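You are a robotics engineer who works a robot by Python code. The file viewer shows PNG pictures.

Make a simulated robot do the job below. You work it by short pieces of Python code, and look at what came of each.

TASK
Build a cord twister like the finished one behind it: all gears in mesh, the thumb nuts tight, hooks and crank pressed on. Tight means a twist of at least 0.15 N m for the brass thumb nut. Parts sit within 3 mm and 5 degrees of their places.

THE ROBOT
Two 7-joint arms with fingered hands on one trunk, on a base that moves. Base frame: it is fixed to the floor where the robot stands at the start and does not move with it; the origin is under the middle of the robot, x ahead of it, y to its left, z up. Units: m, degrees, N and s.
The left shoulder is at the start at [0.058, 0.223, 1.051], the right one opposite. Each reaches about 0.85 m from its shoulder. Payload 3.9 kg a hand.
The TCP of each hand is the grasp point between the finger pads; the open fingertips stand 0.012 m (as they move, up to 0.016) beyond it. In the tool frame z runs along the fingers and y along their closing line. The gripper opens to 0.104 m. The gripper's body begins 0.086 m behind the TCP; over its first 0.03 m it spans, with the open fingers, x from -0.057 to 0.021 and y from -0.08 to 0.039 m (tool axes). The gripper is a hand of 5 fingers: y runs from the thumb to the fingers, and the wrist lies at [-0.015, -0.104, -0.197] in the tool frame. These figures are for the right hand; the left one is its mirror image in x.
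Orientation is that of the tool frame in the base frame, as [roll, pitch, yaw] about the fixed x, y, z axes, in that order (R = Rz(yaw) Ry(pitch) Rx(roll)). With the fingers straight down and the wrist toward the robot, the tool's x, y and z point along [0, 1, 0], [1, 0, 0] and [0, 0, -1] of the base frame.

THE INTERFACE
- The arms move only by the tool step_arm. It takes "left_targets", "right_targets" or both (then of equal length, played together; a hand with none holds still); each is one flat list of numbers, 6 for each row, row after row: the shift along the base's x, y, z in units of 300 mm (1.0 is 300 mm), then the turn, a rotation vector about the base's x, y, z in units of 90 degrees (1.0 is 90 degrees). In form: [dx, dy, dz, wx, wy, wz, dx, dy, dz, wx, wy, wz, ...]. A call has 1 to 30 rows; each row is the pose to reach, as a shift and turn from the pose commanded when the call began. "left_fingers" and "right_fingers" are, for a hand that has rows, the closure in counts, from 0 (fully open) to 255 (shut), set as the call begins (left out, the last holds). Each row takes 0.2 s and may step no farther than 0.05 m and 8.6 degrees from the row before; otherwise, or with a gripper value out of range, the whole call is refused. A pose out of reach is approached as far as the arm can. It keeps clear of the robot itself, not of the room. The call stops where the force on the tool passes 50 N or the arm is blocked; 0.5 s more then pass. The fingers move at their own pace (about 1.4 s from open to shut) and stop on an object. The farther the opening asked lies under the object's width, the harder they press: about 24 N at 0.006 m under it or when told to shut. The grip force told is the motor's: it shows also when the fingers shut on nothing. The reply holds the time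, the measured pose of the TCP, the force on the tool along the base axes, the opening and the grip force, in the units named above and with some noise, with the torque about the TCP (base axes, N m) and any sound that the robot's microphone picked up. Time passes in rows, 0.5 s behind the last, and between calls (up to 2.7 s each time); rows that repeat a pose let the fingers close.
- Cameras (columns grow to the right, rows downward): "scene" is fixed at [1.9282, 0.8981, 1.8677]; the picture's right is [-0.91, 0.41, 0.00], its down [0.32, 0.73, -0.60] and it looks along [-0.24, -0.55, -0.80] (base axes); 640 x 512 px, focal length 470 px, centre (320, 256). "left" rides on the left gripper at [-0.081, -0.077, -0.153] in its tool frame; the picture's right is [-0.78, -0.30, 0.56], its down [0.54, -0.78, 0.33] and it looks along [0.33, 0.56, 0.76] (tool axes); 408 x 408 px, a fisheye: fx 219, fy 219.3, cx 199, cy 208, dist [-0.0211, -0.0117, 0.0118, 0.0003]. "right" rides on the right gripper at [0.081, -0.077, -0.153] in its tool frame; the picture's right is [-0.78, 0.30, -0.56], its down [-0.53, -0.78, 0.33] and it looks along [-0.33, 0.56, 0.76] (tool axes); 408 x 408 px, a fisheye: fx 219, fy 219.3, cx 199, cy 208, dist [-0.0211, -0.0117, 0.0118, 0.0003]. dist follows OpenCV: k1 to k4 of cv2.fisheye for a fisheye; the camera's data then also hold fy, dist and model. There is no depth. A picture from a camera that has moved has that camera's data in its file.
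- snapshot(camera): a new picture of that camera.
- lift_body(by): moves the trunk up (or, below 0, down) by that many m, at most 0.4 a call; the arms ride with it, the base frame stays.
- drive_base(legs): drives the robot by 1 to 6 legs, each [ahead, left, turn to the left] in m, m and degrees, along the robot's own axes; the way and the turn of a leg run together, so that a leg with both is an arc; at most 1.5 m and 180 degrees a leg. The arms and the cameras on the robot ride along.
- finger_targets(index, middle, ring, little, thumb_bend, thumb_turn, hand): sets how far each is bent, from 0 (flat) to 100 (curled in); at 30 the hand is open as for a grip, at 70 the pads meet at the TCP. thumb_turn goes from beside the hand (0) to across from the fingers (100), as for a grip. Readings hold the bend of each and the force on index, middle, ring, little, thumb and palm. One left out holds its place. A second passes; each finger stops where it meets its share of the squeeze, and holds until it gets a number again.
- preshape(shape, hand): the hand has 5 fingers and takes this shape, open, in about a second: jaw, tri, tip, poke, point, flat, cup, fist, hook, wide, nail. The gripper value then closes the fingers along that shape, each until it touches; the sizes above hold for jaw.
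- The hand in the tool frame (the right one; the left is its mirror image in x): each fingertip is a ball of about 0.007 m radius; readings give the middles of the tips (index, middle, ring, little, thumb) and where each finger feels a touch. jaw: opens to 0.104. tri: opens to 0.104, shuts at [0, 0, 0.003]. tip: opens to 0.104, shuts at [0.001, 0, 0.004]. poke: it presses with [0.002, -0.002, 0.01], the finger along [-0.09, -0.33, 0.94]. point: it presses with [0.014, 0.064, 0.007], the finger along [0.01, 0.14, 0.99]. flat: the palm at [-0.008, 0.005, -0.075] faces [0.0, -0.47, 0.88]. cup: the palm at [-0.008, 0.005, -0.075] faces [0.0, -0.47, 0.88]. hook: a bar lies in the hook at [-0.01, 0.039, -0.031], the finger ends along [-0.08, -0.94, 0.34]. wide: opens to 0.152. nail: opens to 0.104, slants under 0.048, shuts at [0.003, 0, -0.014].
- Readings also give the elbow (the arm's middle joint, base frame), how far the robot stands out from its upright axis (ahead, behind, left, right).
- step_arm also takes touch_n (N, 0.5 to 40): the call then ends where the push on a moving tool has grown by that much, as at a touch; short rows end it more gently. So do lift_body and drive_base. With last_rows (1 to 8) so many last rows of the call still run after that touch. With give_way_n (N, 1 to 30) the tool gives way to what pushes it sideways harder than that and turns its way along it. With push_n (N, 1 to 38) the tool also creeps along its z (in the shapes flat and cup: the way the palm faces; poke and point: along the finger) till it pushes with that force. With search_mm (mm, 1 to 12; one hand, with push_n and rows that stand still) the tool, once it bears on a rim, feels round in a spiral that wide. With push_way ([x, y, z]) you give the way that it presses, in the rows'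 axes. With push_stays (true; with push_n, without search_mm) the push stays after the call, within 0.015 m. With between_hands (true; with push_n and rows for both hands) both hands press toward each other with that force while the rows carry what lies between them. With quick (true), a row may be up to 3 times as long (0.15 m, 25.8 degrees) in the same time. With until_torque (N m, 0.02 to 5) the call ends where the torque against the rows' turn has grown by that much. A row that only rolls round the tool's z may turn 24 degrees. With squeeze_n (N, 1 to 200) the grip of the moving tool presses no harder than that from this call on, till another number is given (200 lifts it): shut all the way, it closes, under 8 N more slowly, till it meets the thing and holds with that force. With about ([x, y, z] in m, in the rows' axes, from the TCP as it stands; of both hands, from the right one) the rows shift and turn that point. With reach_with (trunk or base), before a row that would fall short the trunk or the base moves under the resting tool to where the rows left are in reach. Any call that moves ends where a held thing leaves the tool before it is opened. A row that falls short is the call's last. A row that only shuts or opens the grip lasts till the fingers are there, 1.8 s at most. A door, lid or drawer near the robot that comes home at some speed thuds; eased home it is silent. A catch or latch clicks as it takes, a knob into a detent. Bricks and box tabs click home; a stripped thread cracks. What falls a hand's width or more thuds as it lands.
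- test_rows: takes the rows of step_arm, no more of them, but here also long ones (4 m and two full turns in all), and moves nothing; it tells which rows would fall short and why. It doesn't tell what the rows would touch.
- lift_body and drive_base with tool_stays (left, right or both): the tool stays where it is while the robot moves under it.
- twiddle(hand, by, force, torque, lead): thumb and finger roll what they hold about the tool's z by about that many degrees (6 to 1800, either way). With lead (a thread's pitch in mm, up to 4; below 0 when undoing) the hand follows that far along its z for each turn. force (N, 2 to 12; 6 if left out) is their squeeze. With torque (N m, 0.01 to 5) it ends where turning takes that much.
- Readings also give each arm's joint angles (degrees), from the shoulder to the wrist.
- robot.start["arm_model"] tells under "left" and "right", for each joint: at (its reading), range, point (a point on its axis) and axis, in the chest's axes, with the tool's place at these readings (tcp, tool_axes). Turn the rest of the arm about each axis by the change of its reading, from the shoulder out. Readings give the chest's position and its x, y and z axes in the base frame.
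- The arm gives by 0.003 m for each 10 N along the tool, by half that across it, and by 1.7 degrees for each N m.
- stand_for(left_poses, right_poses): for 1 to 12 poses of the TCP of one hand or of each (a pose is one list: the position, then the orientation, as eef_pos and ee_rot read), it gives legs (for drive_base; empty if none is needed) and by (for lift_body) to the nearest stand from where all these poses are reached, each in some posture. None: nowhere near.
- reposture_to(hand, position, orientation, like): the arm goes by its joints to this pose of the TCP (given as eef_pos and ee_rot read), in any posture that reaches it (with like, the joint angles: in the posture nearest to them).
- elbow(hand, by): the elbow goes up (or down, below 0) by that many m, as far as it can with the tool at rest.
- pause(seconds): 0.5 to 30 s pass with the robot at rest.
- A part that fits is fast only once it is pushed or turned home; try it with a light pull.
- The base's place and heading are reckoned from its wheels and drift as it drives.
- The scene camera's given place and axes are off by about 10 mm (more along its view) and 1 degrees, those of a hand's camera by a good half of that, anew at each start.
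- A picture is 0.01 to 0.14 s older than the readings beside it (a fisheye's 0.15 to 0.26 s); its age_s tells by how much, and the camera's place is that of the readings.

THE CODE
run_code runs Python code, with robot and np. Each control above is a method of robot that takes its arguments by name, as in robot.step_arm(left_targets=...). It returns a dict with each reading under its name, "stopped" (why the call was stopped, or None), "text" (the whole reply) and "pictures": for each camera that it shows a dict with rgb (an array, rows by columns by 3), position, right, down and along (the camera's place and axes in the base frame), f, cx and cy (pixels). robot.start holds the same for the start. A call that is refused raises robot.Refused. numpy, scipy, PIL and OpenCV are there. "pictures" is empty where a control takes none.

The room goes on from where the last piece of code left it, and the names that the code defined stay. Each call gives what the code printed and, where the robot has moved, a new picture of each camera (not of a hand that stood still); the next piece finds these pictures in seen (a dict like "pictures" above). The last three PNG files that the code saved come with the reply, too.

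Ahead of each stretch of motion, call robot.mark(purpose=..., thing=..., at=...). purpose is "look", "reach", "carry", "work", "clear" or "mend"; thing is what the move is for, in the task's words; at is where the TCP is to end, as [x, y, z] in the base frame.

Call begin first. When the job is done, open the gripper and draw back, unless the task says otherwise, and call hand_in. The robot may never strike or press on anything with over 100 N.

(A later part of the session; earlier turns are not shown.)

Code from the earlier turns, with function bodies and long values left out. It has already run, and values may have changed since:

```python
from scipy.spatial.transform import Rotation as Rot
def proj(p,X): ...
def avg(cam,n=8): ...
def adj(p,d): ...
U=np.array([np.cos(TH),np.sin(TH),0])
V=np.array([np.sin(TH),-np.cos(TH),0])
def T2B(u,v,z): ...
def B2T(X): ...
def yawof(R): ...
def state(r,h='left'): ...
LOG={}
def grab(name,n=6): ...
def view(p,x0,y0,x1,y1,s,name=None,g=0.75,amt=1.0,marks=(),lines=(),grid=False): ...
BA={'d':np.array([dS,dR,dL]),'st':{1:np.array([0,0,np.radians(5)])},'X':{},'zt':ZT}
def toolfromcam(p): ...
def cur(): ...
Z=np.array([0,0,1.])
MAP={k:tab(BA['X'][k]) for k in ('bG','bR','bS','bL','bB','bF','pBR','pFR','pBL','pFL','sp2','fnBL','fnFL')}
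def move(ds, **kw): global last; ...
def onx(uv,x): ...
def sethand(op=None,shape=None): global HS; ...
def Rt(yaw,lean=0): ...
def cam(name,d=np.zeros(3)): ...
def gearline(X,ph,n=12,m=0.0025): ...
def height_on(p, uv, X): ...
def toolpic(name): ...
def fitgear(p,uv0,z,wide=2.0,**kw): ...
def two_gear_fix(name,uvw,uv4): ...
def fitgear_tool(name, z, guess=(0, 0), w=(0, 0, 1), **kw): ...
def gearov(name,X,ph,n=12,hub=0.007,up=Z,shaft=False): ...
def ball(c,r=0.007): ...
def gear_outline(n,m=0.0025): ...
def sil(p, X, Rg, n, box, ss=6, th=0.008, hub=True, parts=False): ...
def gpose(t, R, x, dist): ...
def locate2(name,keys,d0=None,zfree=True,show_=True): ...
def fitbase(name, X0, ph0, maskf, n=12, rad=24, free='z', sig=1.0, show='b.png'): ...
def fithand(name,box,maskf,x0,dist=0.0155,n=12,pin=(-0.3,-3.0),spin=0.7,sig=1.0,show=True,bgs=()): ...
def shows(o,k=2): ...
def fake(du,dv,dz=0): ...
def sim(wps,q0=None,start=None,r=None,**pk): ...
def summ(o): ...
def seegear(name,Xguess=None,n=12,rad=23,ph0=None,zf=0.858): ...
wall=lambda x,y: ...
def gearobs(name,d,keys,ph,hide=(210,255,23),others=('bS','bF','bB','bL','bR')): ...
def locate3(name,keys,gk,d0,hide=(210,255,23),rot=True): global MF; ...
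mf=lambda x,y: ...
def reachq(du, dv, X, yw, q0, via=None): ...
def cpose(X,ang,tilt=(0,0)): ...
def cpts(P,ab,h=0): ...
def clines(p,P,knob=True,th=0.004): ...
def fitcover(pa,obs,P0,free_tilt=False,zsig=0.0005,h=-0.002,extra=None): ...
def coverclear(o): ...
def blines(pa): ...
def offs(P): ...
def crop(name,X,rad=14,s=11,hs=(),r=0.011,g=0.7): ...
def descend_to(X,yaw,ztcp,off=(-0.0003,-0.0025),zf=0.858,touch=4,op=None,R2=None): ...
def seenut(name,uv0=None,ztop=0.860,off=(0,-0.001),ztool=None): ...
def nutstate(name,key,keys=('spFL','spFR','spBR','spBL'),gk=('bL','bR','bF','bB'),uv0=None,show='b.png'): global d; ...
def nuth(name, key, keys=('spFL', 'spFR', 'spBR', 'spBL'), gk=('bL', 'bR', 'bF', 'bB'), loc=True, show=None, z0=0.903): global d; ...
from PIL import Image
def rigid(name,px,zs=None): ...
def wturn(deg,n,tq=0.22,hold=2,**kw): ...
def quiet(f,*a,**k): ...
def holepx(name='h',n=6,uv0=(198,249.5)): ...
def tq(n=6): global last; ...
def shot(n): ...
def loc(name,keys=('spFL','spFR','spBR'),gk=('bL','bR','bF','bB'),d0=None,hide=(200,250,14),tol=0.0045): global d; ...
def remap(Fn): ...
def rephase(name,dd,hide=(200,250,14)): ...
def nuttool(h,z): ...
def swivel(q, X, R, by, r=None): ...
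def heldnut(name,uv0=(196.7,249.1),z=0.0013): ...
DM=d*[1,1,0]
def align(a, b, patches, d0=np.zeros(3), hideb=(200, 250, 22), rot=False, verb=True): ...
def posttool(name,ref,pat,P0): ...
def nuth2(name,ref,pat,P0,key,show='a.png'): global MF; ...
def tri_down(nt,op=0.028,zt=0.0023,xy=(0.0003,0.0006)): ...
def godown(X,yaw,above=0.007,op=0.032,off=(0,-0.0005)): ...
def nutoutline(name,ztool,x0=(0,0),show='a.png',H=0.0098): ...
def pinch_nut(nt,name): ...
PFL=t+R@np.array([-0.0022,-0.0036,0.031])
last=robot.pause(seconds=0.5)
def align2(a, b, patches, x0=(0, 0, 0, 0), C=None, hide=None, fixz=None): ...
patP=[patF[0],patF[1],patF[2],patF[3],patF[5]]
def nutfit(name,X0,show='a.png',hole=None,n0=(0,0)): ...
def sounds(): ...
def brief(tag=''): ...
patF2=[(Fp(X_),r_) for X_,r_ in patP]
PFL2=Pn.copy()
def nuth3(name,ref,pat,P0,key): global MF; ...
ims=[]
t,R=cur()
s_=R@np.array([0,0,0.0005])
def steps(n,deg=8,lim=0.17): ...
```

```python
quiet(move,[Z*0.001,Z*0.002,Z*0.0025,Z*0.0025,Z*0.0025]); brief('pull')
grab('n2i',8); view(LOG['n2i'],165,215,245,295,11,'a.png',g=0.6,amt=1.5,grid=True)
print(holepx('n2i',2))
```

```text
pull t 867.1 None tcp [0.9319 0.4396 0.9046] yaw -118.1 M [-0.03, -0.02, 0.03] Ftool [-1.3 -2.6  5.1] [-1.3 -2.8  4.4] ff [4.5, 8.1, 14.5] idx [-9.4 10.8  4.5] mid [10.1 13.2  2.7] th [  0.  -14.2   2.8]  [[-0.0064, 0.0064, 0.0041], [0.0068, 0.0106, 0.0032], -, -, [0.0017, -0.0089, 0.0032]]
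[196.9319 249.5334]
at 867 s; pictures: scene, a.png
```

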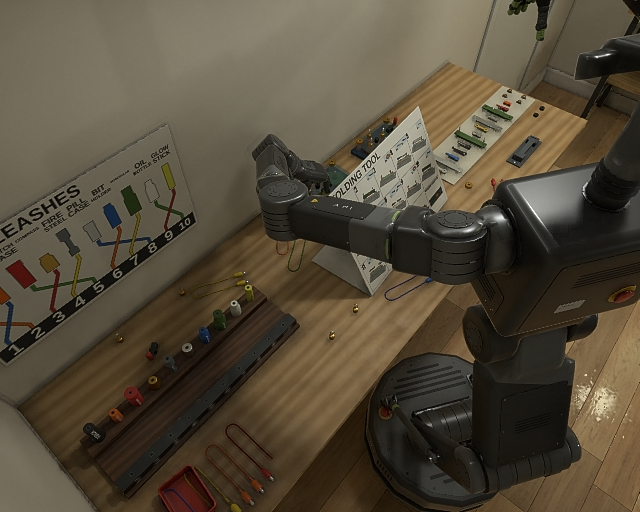

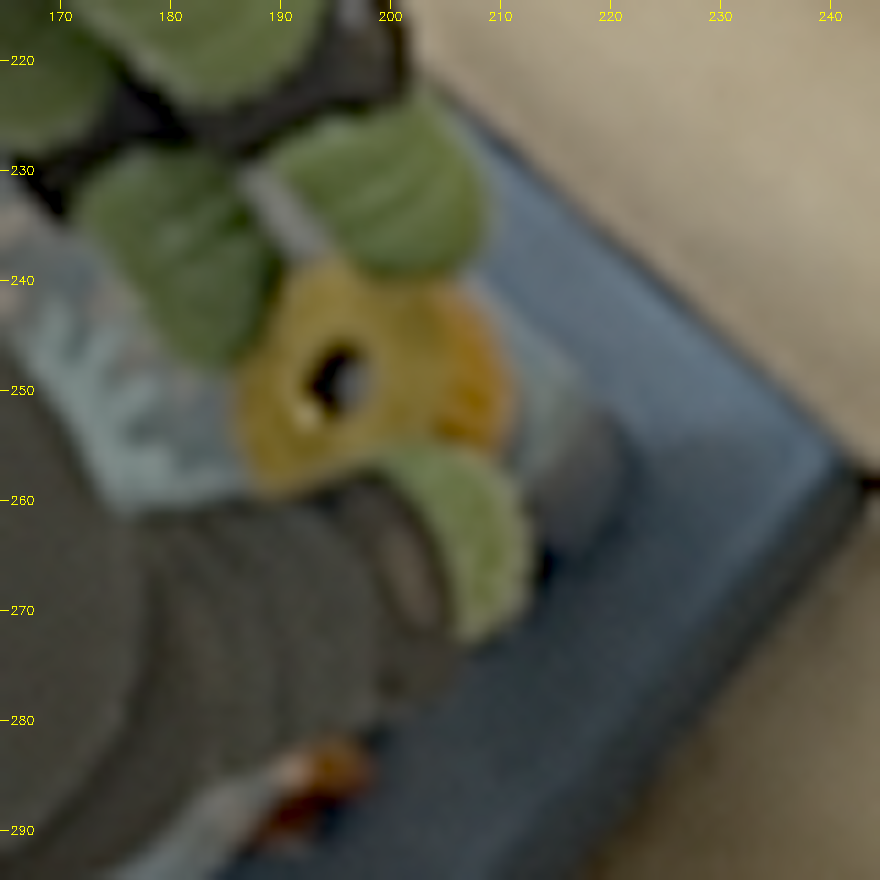

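```python
t,R=cur(); robot.mark(purpose='mend',thing='brass thumb nut',at=[float(x) for x in t])
quiet(move,[-Z*0.002,-Z*0.002],op=0.029); brief('open')
w=Rot.from_matrix(Rt(-90)@R.T).as_rotvec()*180/np.pi
quiet(move,[np.r_[Z*z_,w*a] for z_,a in ((0.009,0),(0.016,0.25),(0.019,0.53),(0.019,0.8),(0.019,1),(0.019,1))]); brief('up')
last=robot.preshape(shape='tip',hand='left'); sethand(0.104,'tip'); brief('tip')
grab('n2j',10); z_,nt=nuth3('n2j','n2e',patF2,PFL2,'FL'); nt2=nutoutline('n2j',nt[2],x0=nt[:2]*1e3)
```

```text
open t 868.0 None tcp [0.93   0.4401 0.9053] yaw -118.1 M [0.0, -0.02, 0.02] Ftool [-1.2  0.5 -0.3]  ff [0.0, 0.1, 0.1] idx [-8.3 14.8  4.1] mid [10.  17.9  4. ] th [ -0.1 -18.3   2.8] 
up t 869.5 None tcp [0.9312 0.4387 0.9224] yaw -90.1 M [0.0, 0.03, -0.01] Ftool [-0.6 -0.1  0.8]  ff [0.0, 0.0, 0.1] idx [-9.4 21.7  4.4] mid [ 8.3 22.4  4.3] th [ -0.1 -23.1   2.6] 
tip t 870.4 None tcp [0.9304 0.4392 0.9241] yaw -90.2 M [0.01, 0.02, 0.01] Ftool [ 0.6  0.  -0.1]  ff [0.0, 0.0, 0.0] idx [-0.7 56.   2.6] mid [  9.5  -3.4 -43. ] th [ -0.4 -59.1   2.5] 
n2j nut top z 0.9026 lateral 0.2 tool [ 1.6  0.4 20.3] score 0.200
outline [ 1.5  0.3 20.3] score 0.20 hole px [206.7 253.1]
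at 872 s; pictures: scene, left, a.png
```

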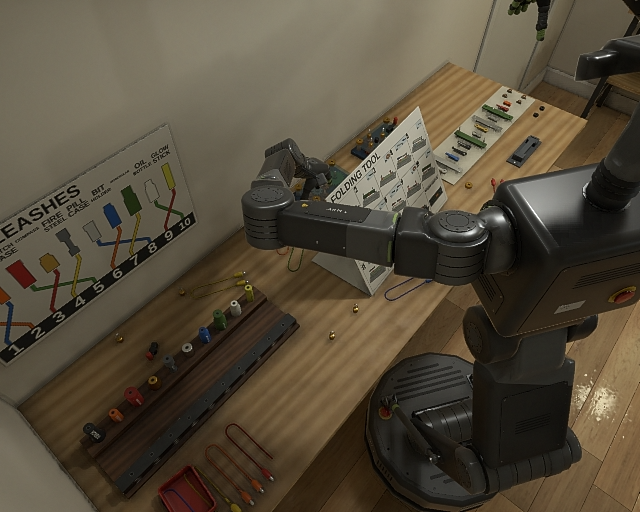

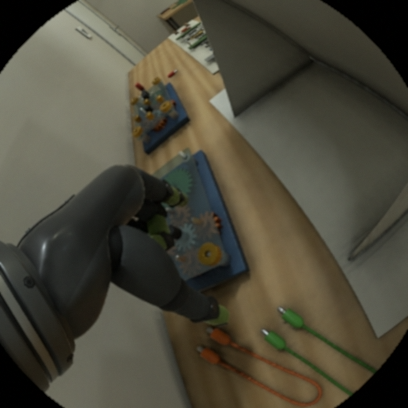

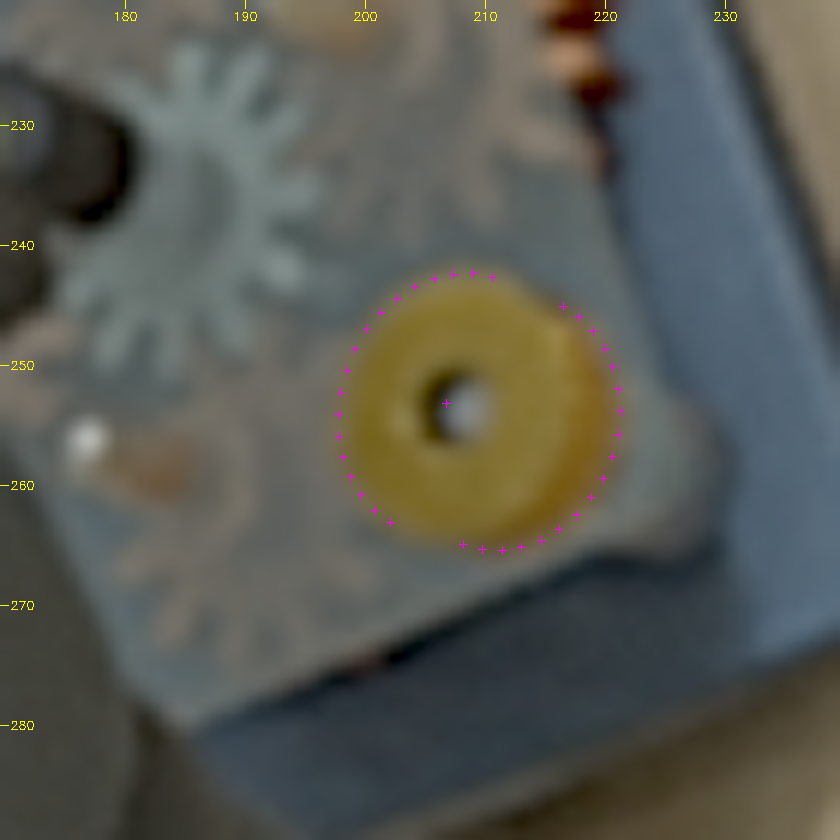

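```python
def tri_down(nt,op=0.028,zt=0.0023,xy=(0.0003,0.0006),shape='tri'):
    t,R=cur(); s_=R@(nt-np.array([xy[0],xy[1],zt])); lat=s_*[1,1,0]; dz=s_[2]
    assert np.abs(s_).max()<0.03 and dz<0
    quiet(move,[lat*a+Z*dz*b for a,b in ((0.05,0),(0.25,0),(0.55,0),(0.85,0.1),(1,0.35),(1,0.72),(1,0.95),(1,1),(1,1))],op=op,squeeze_n=200); sethand(op,shape); brief('down')
tri_down(np.array([0.0013,0.0,0.0203]),zt=0.0007,xy=(-0.0002,-0.0004),shape='tip')
grab('n2k',10); z_,nt=nuth3('n2k','n2e',patF2,PFL2,'FL')
if abs(nt[0])<0.002 and abs(nt[1])<0.0025 and -0.001<nt[2]<0.002:
    t,R=cur(); robot.mark(purpose='work',thing='brass thumb nut',at=[float(x) for x in t])
    last=robot.twiddle(hand='left',by=800,force=7,lead=0.15); state(last)
    grab('n2l',10); z_,nt=nuth3('n2l','n2e',patF2,PFL2,'FL'); nutoutline('n2l',nt[2])
```

```text
down t 877.3 None tcp [0.9296 0.441  0.9029] yaw -90.2 M [0.04, -0.06, 0.0] Ftool [ 0.4 -0.1 -0.3]  ff [0.1, 0.1, 0.0] idx [-0.4 21.   3.3] mid [  8.8  -4.9 -46.8] th [  0.1 -22.    3.3] 
n2k nut top z 0.9010 lateral -0.2 tool [-0.3  0.1  2. ] score 0.229
t 911.7 stopped the grip shut on nothing | tcp [0.9301 0.4407 0.9153] yaw -100.0 tilt 0.92 elbow [1.25  0.269 1.191] q [62.9, 54.8, -77.0, 71.0, 111.6, -53.9, -63.5] clear sign 63 wall 34 chest z 1.2793
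   F(u,v,z) [ 0.4  0.3 -0.4] M [-0.01, -0.02, -0.02] open 0.0 grip 8.5 ff [0.0, 0.0, 0.1, 0.0, 0.0, 0.0] bend [69.0, 96.0, 98.0, 99.0, 70.0, 100.0]
    ['the left wrist leant on something, up to 5 N', 'fingers rolled: 199.0', 'strokes: 5', 'stopped: the grip shut on nothing', 'left_mean force: [-0.07, -0.02, 0.01]']
n2l nut top z 0.9019 lateral 0.6 tool [ 0.4 -0.  12.7] score 0.226
outline [ 0.1 -0.2 12.7] score 0.23 hole px [203.7 251.5]
at 913 s; pictures: scene, right, left, a.png
```

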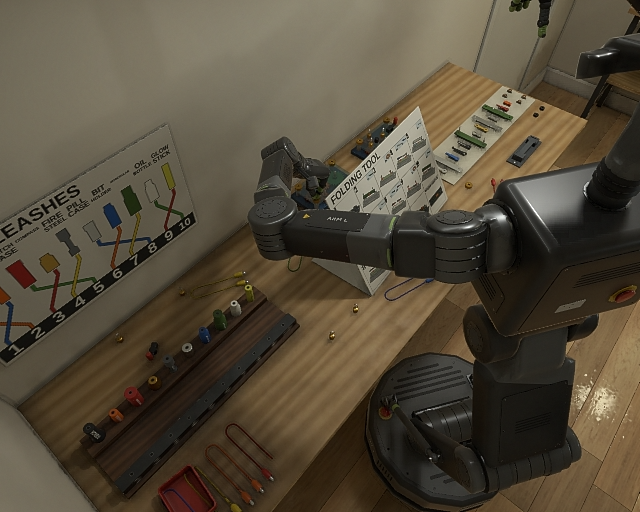

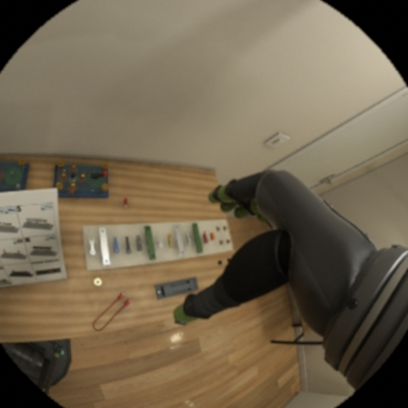

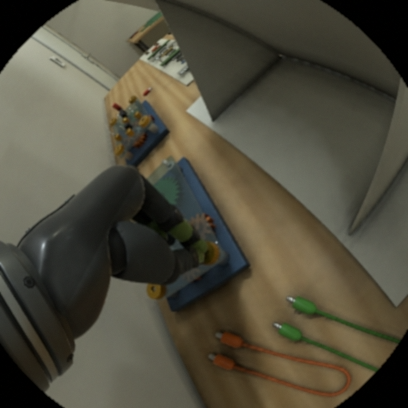

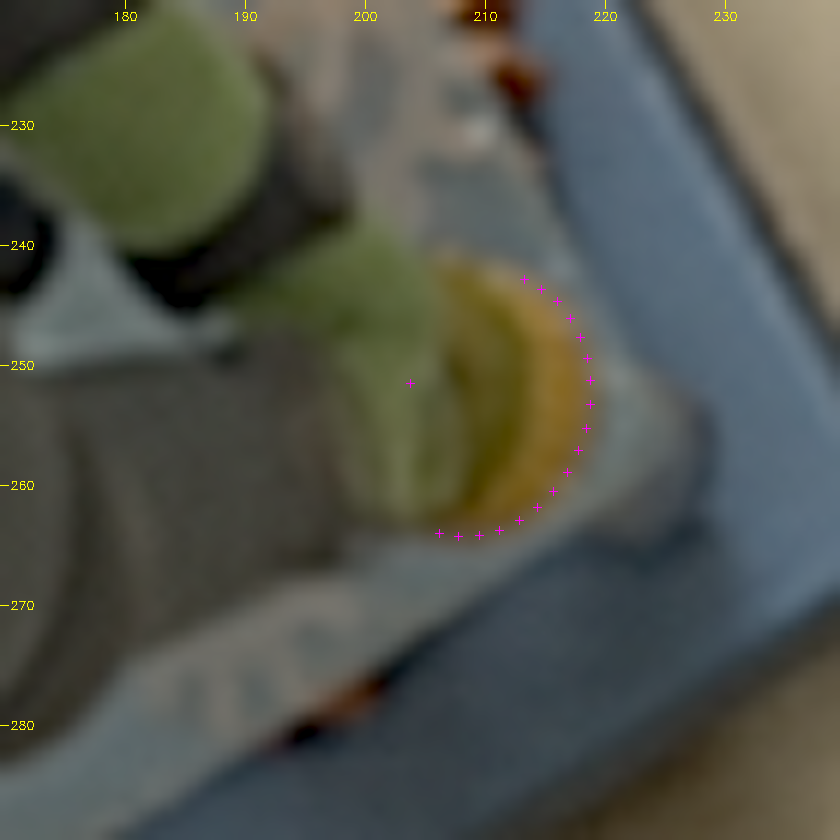

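```python
print([l for l in last['text'].split('\n') if not l.startswith(('right_f','right_b','chest'))])
t,R=cur(); t0=t.copy(); t0[2]=0.904
for y in (-60,-70,-80,-110,-120,-130): print(y,summ(sim([(t0,Rt(y))])))
s=avg('scene',8); s0_=LOG['S0'] if LOG['S0']['rgbf'].shape[1]==640 else None
a=view(s,290,90,470,310,4,None,g=0.7,amt=0.8); 
if s0_ is not None: a=np.hstack([a,view(s0_,290,90,470,310,4,None,g=0.7,amt=0.8)])
Image.fromarray(a).save('a.png')
```

```text
['t: 911.7', 'left_eef_pos: [1.4886, 0.0024, 0.9153]', 'left_ee_rot: [179.8, -0.9, -79.8]', 'left_wrist_force: [0.5, -0.1, -0.4]', 'left_mean force: [-0.07, -0.02, 0.01]', 'left_moment: [-0.01, -0.02, -0.02]', 'left_opening: 0.0', 'left_grasp_force: 8.5', 'left_shape: tip', 'left_bend: [69.0, 96.0, 98.0, 99.0, 70.0, 100.0]', 'left_finger forces: [0.0, 0.0, 0.1, 0.0, 0.0, 0.0]', 'left_fingertips: [[-0.0019, 0.003, 0.0039], [0.0087, -0.0038, -0.051], [0.0247, -0.0066, -0.058], [0.0367, -0.0063, -0.0647], [0.0008, -0.0057, 0.0028]]', 'left_joint angles: [62.9, 54.8, -77.0, 71.0, 111.6, -53.9, -63.5]', 'left_elbow: [1.73, 0.2735, 1.1907]', 'right_eef_pos: [1.0188, 0.134, 1.3499]', 'right_ee_rot: [179.9, 0.0, -15.4]', 'right_wrist_force: [0.8, -0.2, -0.6]', 'right_mean force: [0.02, 0.06, 0.17]', 'right_moment: [0.03, -0.05, 0.0]', 'right_opening: 0.1037', 'right_grasp_force: 0.2', 'right_shape: jaw', 'right_joint angles: [108.2, 34.4, -66.0, 87.9, -106.4, 101.9, -131.5]', 'right_elbow: [0.8662, 0.4301, 1.3751]', 'the left wrist leant on something, up to 5 N', 'trunk travel left (down, up): [-0.394, -0.002]', 'robot x, y, heading: [1.3181, 0.5891, -105.3]', 'stands out: [0.592, 0.297, 0.549, 0.47]', 'fingers rolled: 199.0', 'strokes: 5', 'stopped: the grip shut on nothing']
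-60 sign 26 wall 42 self 306 err 0.000 lim 54 endq [ 65  61 -87  89  72 -34   9]
-70 sign 33 wall 41 self 306 err 0.000 lim 54 endq [ 65  60 -86  85  88 -35 -14]
-80 sign 42 wall 41 self 306 err 0.000 lim 54 endq [ 63  59 -82  80 100 -39 -35]
-110 sign 58 wall 16 self 294 err 0.000 lim 49 endq [ 63  50 -76  62 115 -63 -77]
-120 sign 50 wall 1 self 286 err 0.000 lim 44 endq [ 64  46 -76  55 116 -71 -88]
-130 sign 37 wall -13 self 277 err 0.000 lim 36 endq [ 66  42 -76  47 116 -79 -98]
at 914 s; pictures: a.png
```

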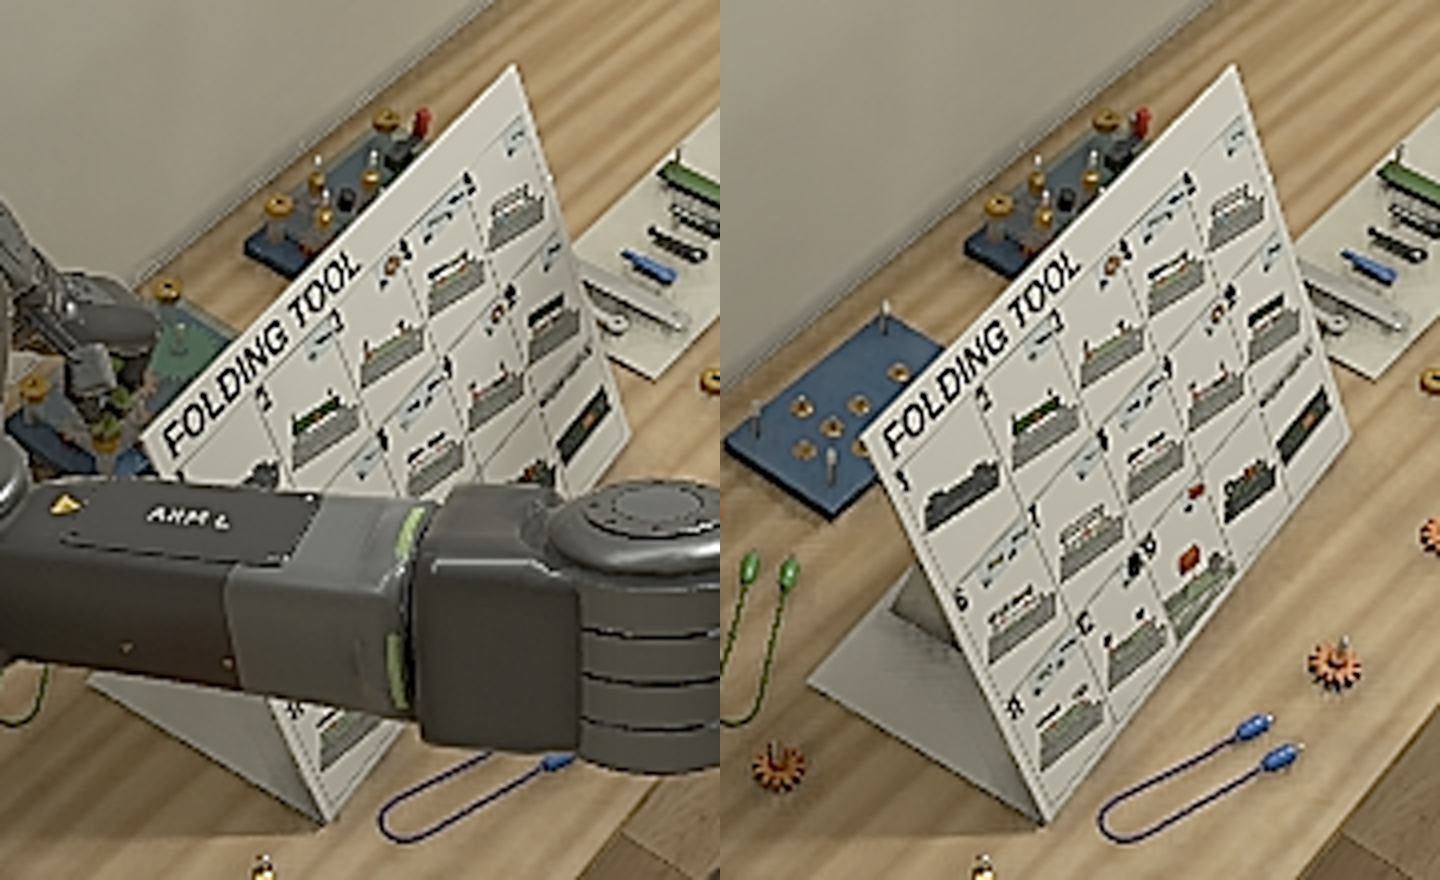

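```python
t,R=cur(); X=t+R@np.array([0.0002,-0.0002,0.0130]); R2=Rt(-90); tg=X-R2@np.array([-0.0002,-0.0004,0.0014]); dl=tg-t; lat=dl*[1,1,0]; w=Rot.from_matrix(R2@R.T).as_rotvec()*180/np.pi; print(dl*1e3,w)
robot.mark(purpose='mend',thing='brass thumb nut',at=[float(x) for x in tg])
quiet(move,[np.r_[lat*a+Z*dl[2]*b,w*a] for a,b in ((0.1,-0.1),(0.5,-0.1),(1,0),(1,0.3),(1,0.7),(1,0.95),(1,1),(1,1))],op=0.028,squeeze_n=5); brief('down')
grab('n2m',10); z_,nt=nuth3('n2m','n2e',patF2,PFL2,'FL'); nutoutline('n2m',nt[2])
```

```text
[ -0.053   -0.6726 -11.596 ] [ 0.8064  0.1656 10.0235]
down t 916.4 None tcp [0.9285 0.441  0.9032] yaw -89.8 M [-0.1, 0.13, 0.05] Ftool [ 0.7  0.3 -2.8]  ff [0.0, 0.1, 0.1] idx [ 0.  20.9  3.6] mid [  8.   -3.5 -46.5] th [  1.2 -22.    2.8] 
n2m nut top z 0.9011 lateral 0.1 tool [-0.8 -0.9  1.7] score 0.225
outline [-0.7 -0.9  1.7] score 0.23 hole px [197.7 249.4]
at 916 s; pictures: scene, left, a.png
```

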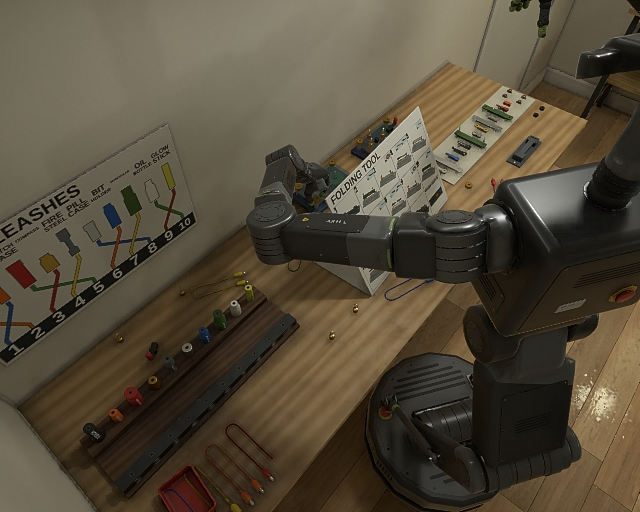

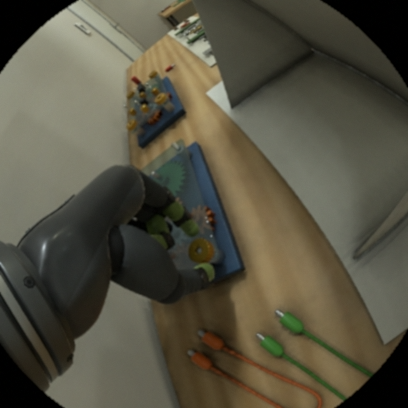

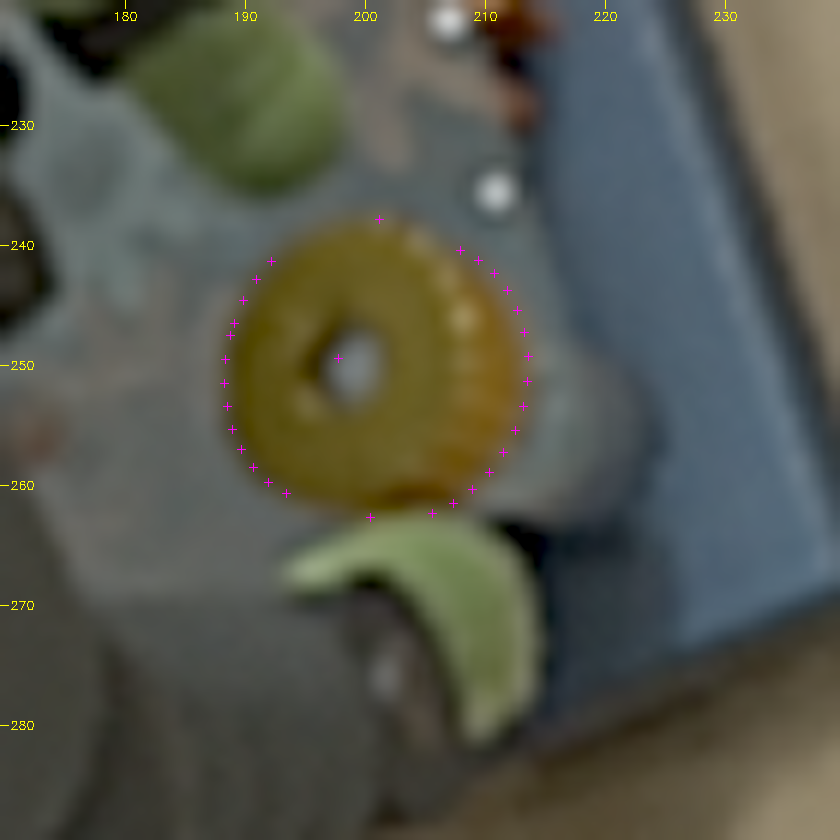

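```python
for i in range(2): last=robot.pause(seconds=0.5); brief(i)
```

```text
0 t 916.9 None tcp [0.9287 0.4408 0.9032] yaw -89.8 M [0.02, 0.06, 0.05] Ftool [ 1.3  0.6 -1.8] [ 0.9  0.3 -2.8] ff [0.1, 0.0, 0.0] idx [ 0.  20.9  3.6] mid [  8.   -3.5 -46.5] th [  1.2 -22.    2.8] 
1 t 917.4 None tcp [0.9288 0.4406 0.9031] yaw -89.8 M [-0.11, 0.14, 0.07] Ftool [ 2.2  0.3 -4.1] [ 1.5  0.4 -3.2] ff [0.0, 0.1, 0.0] idx [ 0.  20.9  3.6] mid [  8.   -3.5 -46.5] th [  1.2 -22.    2.8]
at 917 s; pictures: scene
```

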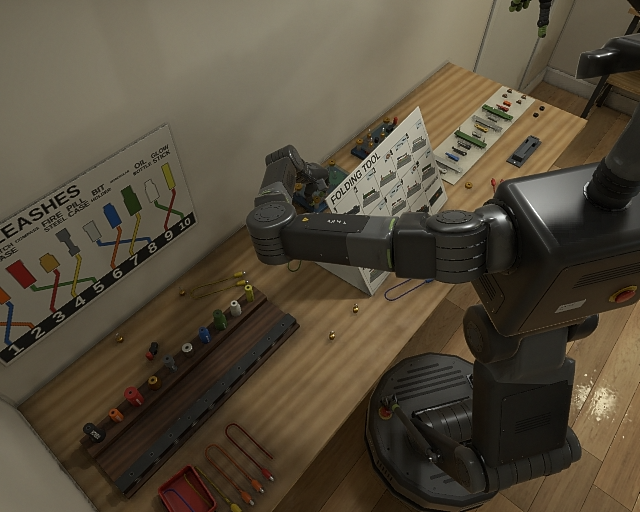

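```python
t,R=cur(); R2=Rt(-90)@Rot.from_euler('x',-3,degrees=True).as_matrix(); w=Rot.from_matrix(R2@R.T).as_rotvec()*180/np.pi; s_=R@np.array([-0.0005,-0.0004,-0.0002])
quiet(move,[np.r_[s_*a,w*a] for a in (0.6,1,1,1,1,1)],left_fingers=255,squeeze_n=5); brief('pinch'); print(last['left_opening'],last['left_grasp_force'])
```

```text
pinch t 919.0 None tcp [0.9275 0.4393 0.904 ] yaw -90.0 M [0.02, 0.25, 0.02] Ftool [-1.9  0.9 -9.1] [ 0.7 -0.7 -2.9] ff [0.0, 0.0, 0.0] idx [-0.5 10.   5.1] mid [  7.6  -4.4 -45.5] th [ -0.3 -17.2   2.7] 
0.0091 4.8
at 919 s; pictures: scene, left
```

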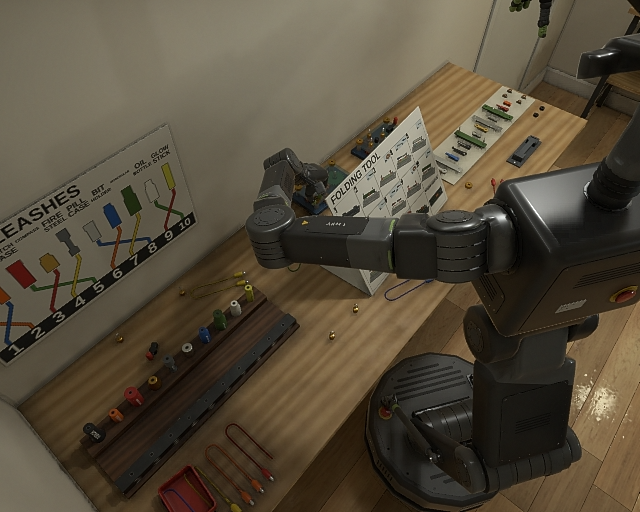

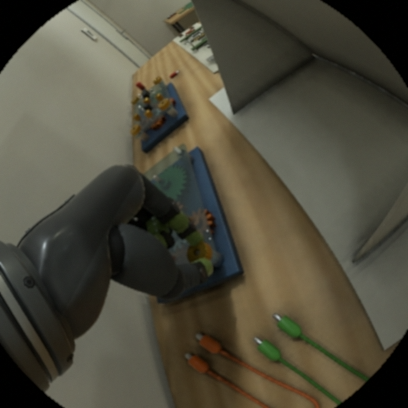

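```python
last=robot.pause(seconds=0.5); brief('p'); print(last['left_bend'],last['left_finger forces'],last['left_opening'],last['left_grasp_force'])
grab('n2n',16); t,R=toolfromcam(LOG['n2n']); e=align('n2e','n2n',patF2,rot=True); print(np.round(R.T@(PFL2+e-t)*1e3,1))
pb=adj(LOG['n2n'],BA['d'][2]); sh=PFL2+e-T2B(*MAP['pFL'])
for k in ('bF','bL','bS','bR'): print(k,np.round(R.T@(T2B(*MAP[k][:2],0.902)+sh-t)*1e3,1))
a=view(LOG['n2n'],150,190,240,285,7,None,g=0.6,amt=1.5,grid=True,marks=[proj(pb,T2B(*MAP[k][:2],0.902)+sh) for k in ('bF','bL','bS','bR')]); b=view(LOG['n2m'],150,190,240,285,7,None,g=0.6,amt=1.5,grid=True)
Image.fromarray(np.hstack([b,a])).save('a.png')
s=avg('scene',10); view(s,280,150,360,220,12,'b.png',g=0.6,amt=1.2,grid=True)
```

```text
p t 922.1 None tcp [0.9297 0.44   0.9026] yaw -89.9 M [0.06, 0.0, 0.0] Ftool [ 1.7  2.8 -1.3] [ 0.4  0.6 -5.2] ff [5.0, 0.0, 2.7] idx [-2.3 10.8  3.7] mid [  8.3  -3.4 -56.5] th [ -0.8 -13.7   1.5]  [[-0.0011, 0.0091, 0.0042], -, -, -, [-0.0008, -0.0104, 0.0014]]
[66.0, 99.0, 100.0, 100.0, 64.0, 100.0] [5.0, 0.0, 0.0, 0.0, 2.7, 0.0] 0.0094 4.6
align [-1.12  0.25  0.19] [0.95 0.94 0.98 0.94 0.95]
[ 0.8 -0.6  5.1]
bF [ 4.  41.6  2.5]
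bL [36.1 13.1  1.3]
bS [34.3 43.6  2.7]
bR [32.5 73.7  4.1]
at 922 s; pictures: scene, a.png, b.png
```

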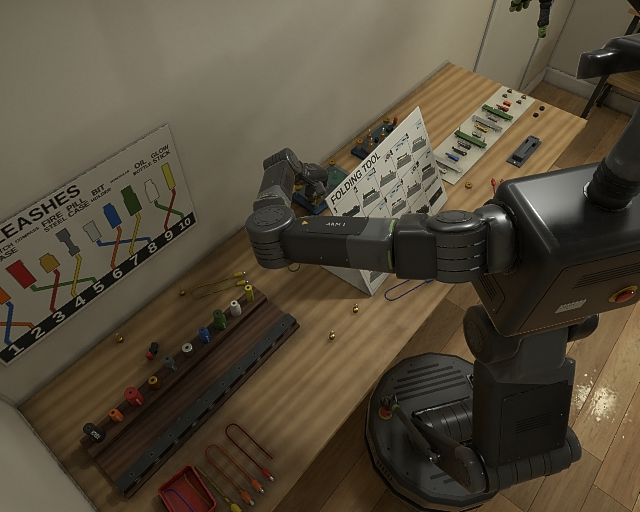

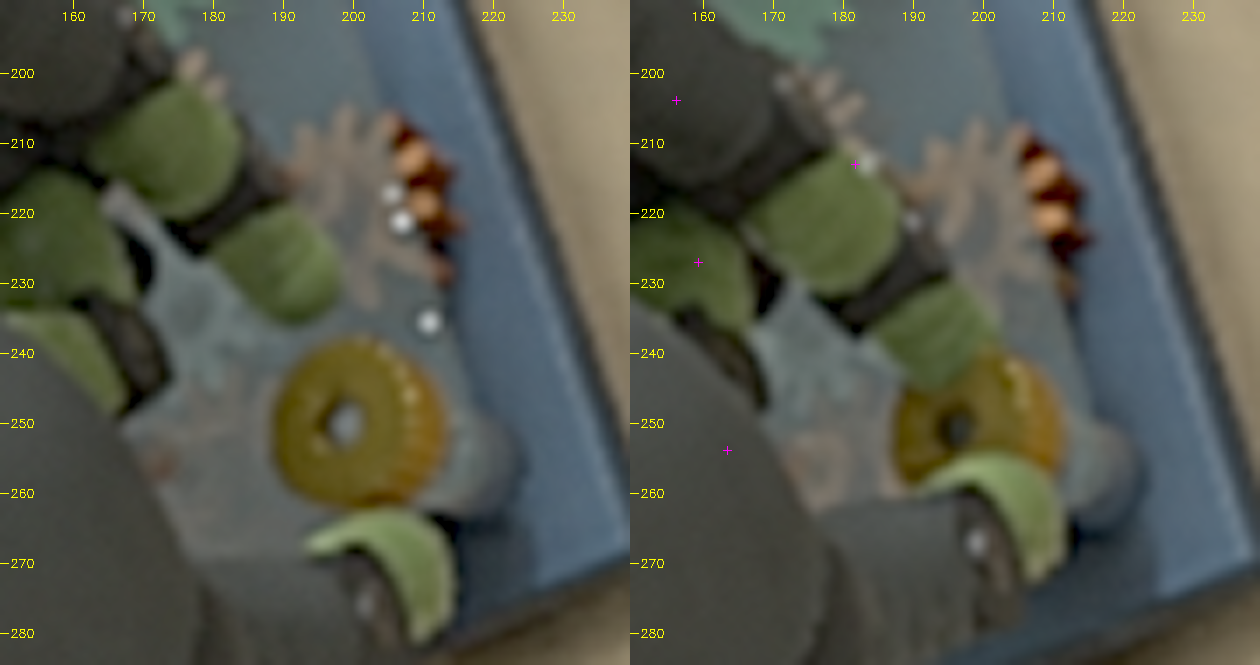

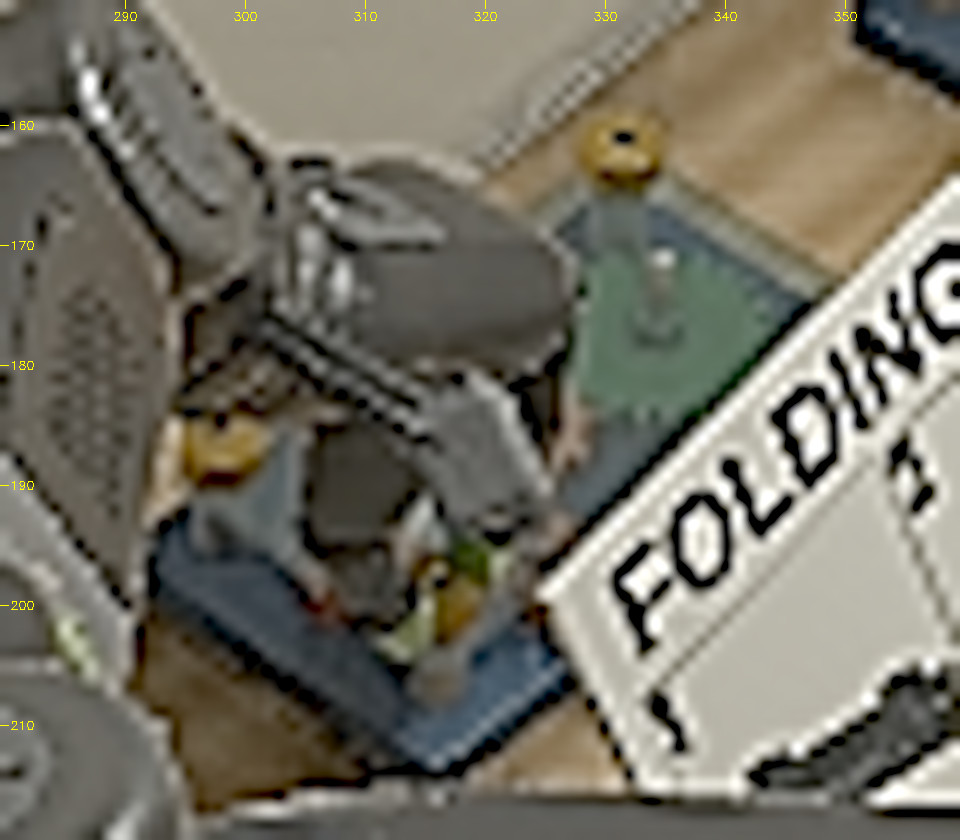

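```python
t,R=cur(); robot.mark(purpose='work',thing='brass thumb nut',at=[float(x) for x in t])
for i in range(3):
    quiet(move,[np.r_[0,0,0,0,0,-a] for a in (4.5,9)],**(dict(left_fingers=255,squeeze_n=11) if i==0 else {})); mz,F,tp=brief(i)
    if mz>=0.17 or abs(tp[4,0])>5 or np.abs(F).max()>6: break
print(last['left_opening'],last['left_grasp_force']); tq(3)
grab('n2o',6); view(LOG['n2o'],165,215,245,295,11,'a.png',g=0.6,amt=1.5,grid=True)
```

```text
0 t 922.9 None tcp [0.929  0.4409 0.9014] yaw -98.9 M [0.03, -0.01, 0.0] Ftool [ 0.9  1.9 -1.7]  ff [11.4, 0.0, 9.4] idx [-1.4  8.6  4. ] mid [  9.1  -2.7 -58.1] th [  1.1 -14.6   2.6]  [[-0.0006, 0.008, 0.0035], -, -, -, [-0.0001, -0.0113, 0.0023]]
1 t 923.7 None tcp [0.9285 0.4412 0.9012] yaw -107.7 M [-0.34, 0.17, 0.1] Ftool [  3.1  -1.2 -12.8]  ff [0.0, 0.0, 0.0] idx [-1.   8.6  3. ] mid [  9.1  -2.7 -58.1] th [  1.1 -14.6   2.6] 
0.0072 10.9
Mz [ 0.05  0.01 -0.05] mean 0.003 F [ 1.2  0.1 -3.9] ff [7.1 0.  7. ]
at 926 s; pictures: scene, left, a.png
```

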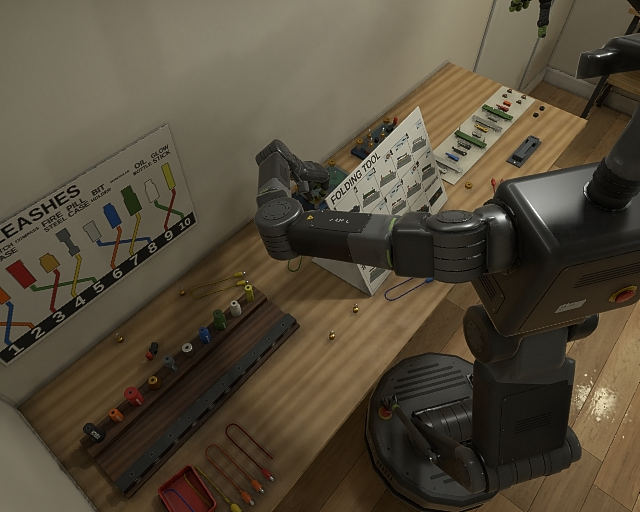

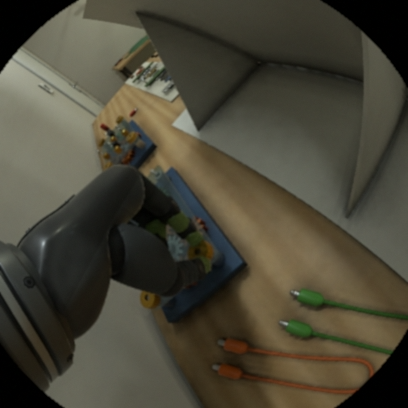

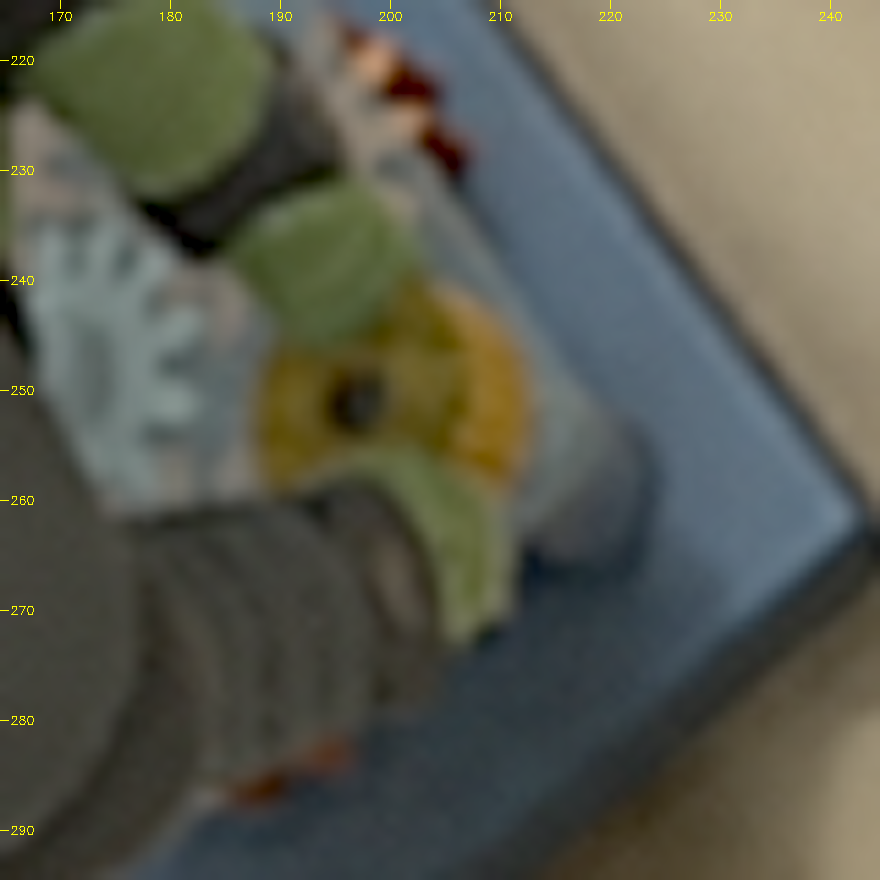

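```python
import inspect
p=grab('q0',8)
from PIL import Image
Image.fromarray(np.clip(p['rgb'],0,255).astype(np.uint8)).resize((1020,1020),Image.BICUBIC).save('a.png')
s=robot.snapshot(camera='scene')['pictures']['scene']
Image.fromarray(s['rgb']).resize((1280,1024),Image.BICUBIC).save('b.png')
```

```text
at 926 s; pictures: a.png, b.png
```

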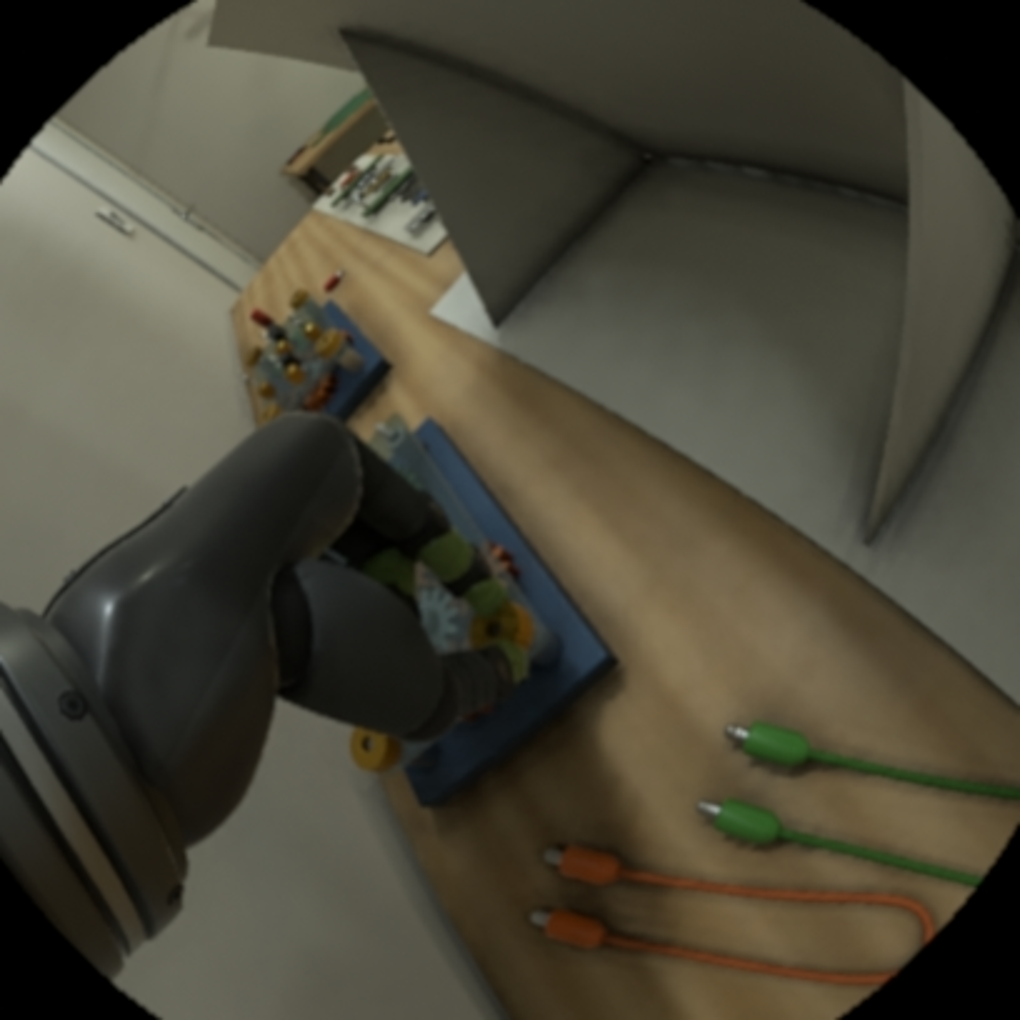

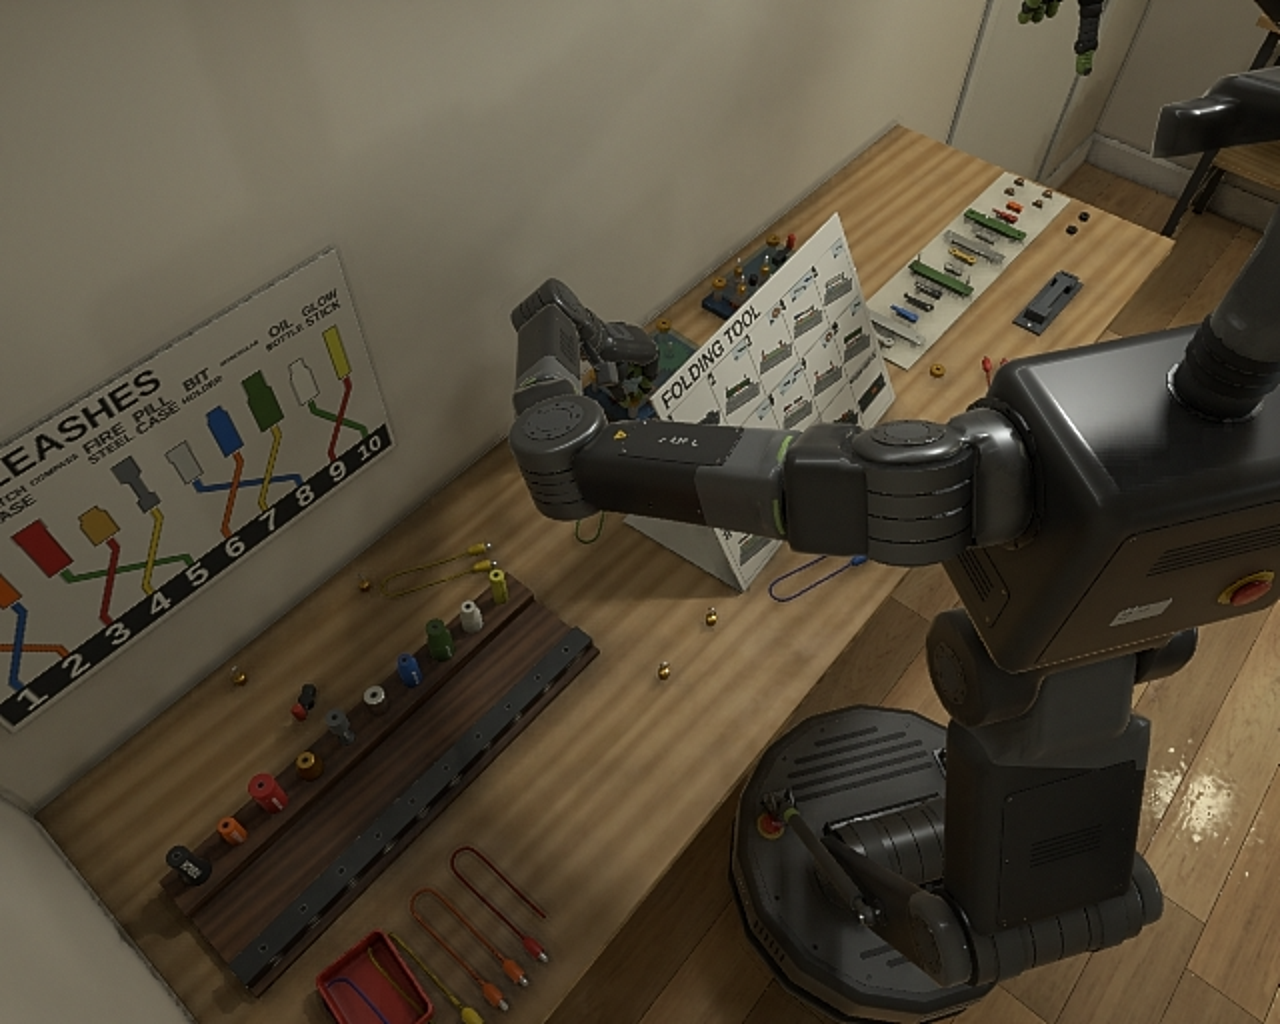

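```python
view(LOG['q0'],140,190,260,310,9,'a.png',g=0.6,amt=1.3,grid=True)
print({k:np.round(v,4) for k,v in MAP.items()})
print(DM@U,DM@V, B2T(PFL2))
t,R=cur(); print(B2T(t),yawof(R))
```

```text
{'bG': array([0.8206, 0.466 , 0.8652]), 'bR': array([0.8661, 0.4683, 0.8652]), 'bS': array([0.8963, 0.47  , 0.8652]), 'bL': array([0.9268, 0.4716, 0.8652]), 'bB': array([0.8946, 0.5004, 0.8652]), 'bF': array([0.8981, 0.4397, 0.8652]), 'pBR': array([0.7925, 0.5005, 0.8975]), 'pFR': array([0.7963, 0.4286, 0.8975]), 'pBL': array([0.9363, 0.5081, 0.8975]), 'pFL': array([0.9401, 0.4363, 0.8975]), 'sp2': array([0.7429, 0.4148, 0.8682]), 'fnBL': array([0.659 , 0.4992, 0.8988]), 'fnFL': array([0.6596, 0.427 , 0.8988]), 'gw': array([1.1678, 0.3862, 0.858 ]), 'g3': array([1.1028, 0.4922, 0.858 ]), 'g4': array([1.1483, 0.2969, 0.858 ]), 'spBL': array([0.9363, 0.5081, 0.884 ]), 'spBR': array([0.7925, 0.5005, 0.884 ]), 'spFR': array([0.7963, 0.4286, 0.884 ]), 'spFL': array([0.9401, 0.4363, 0.884 ])}
-0.008401153315873221 0.004335559001970921 [0.9318 0.4398 0.8976]
[0.9288 0.4389 0.9015] -107.69349393909962
at 926 s; pictures: a.png
```

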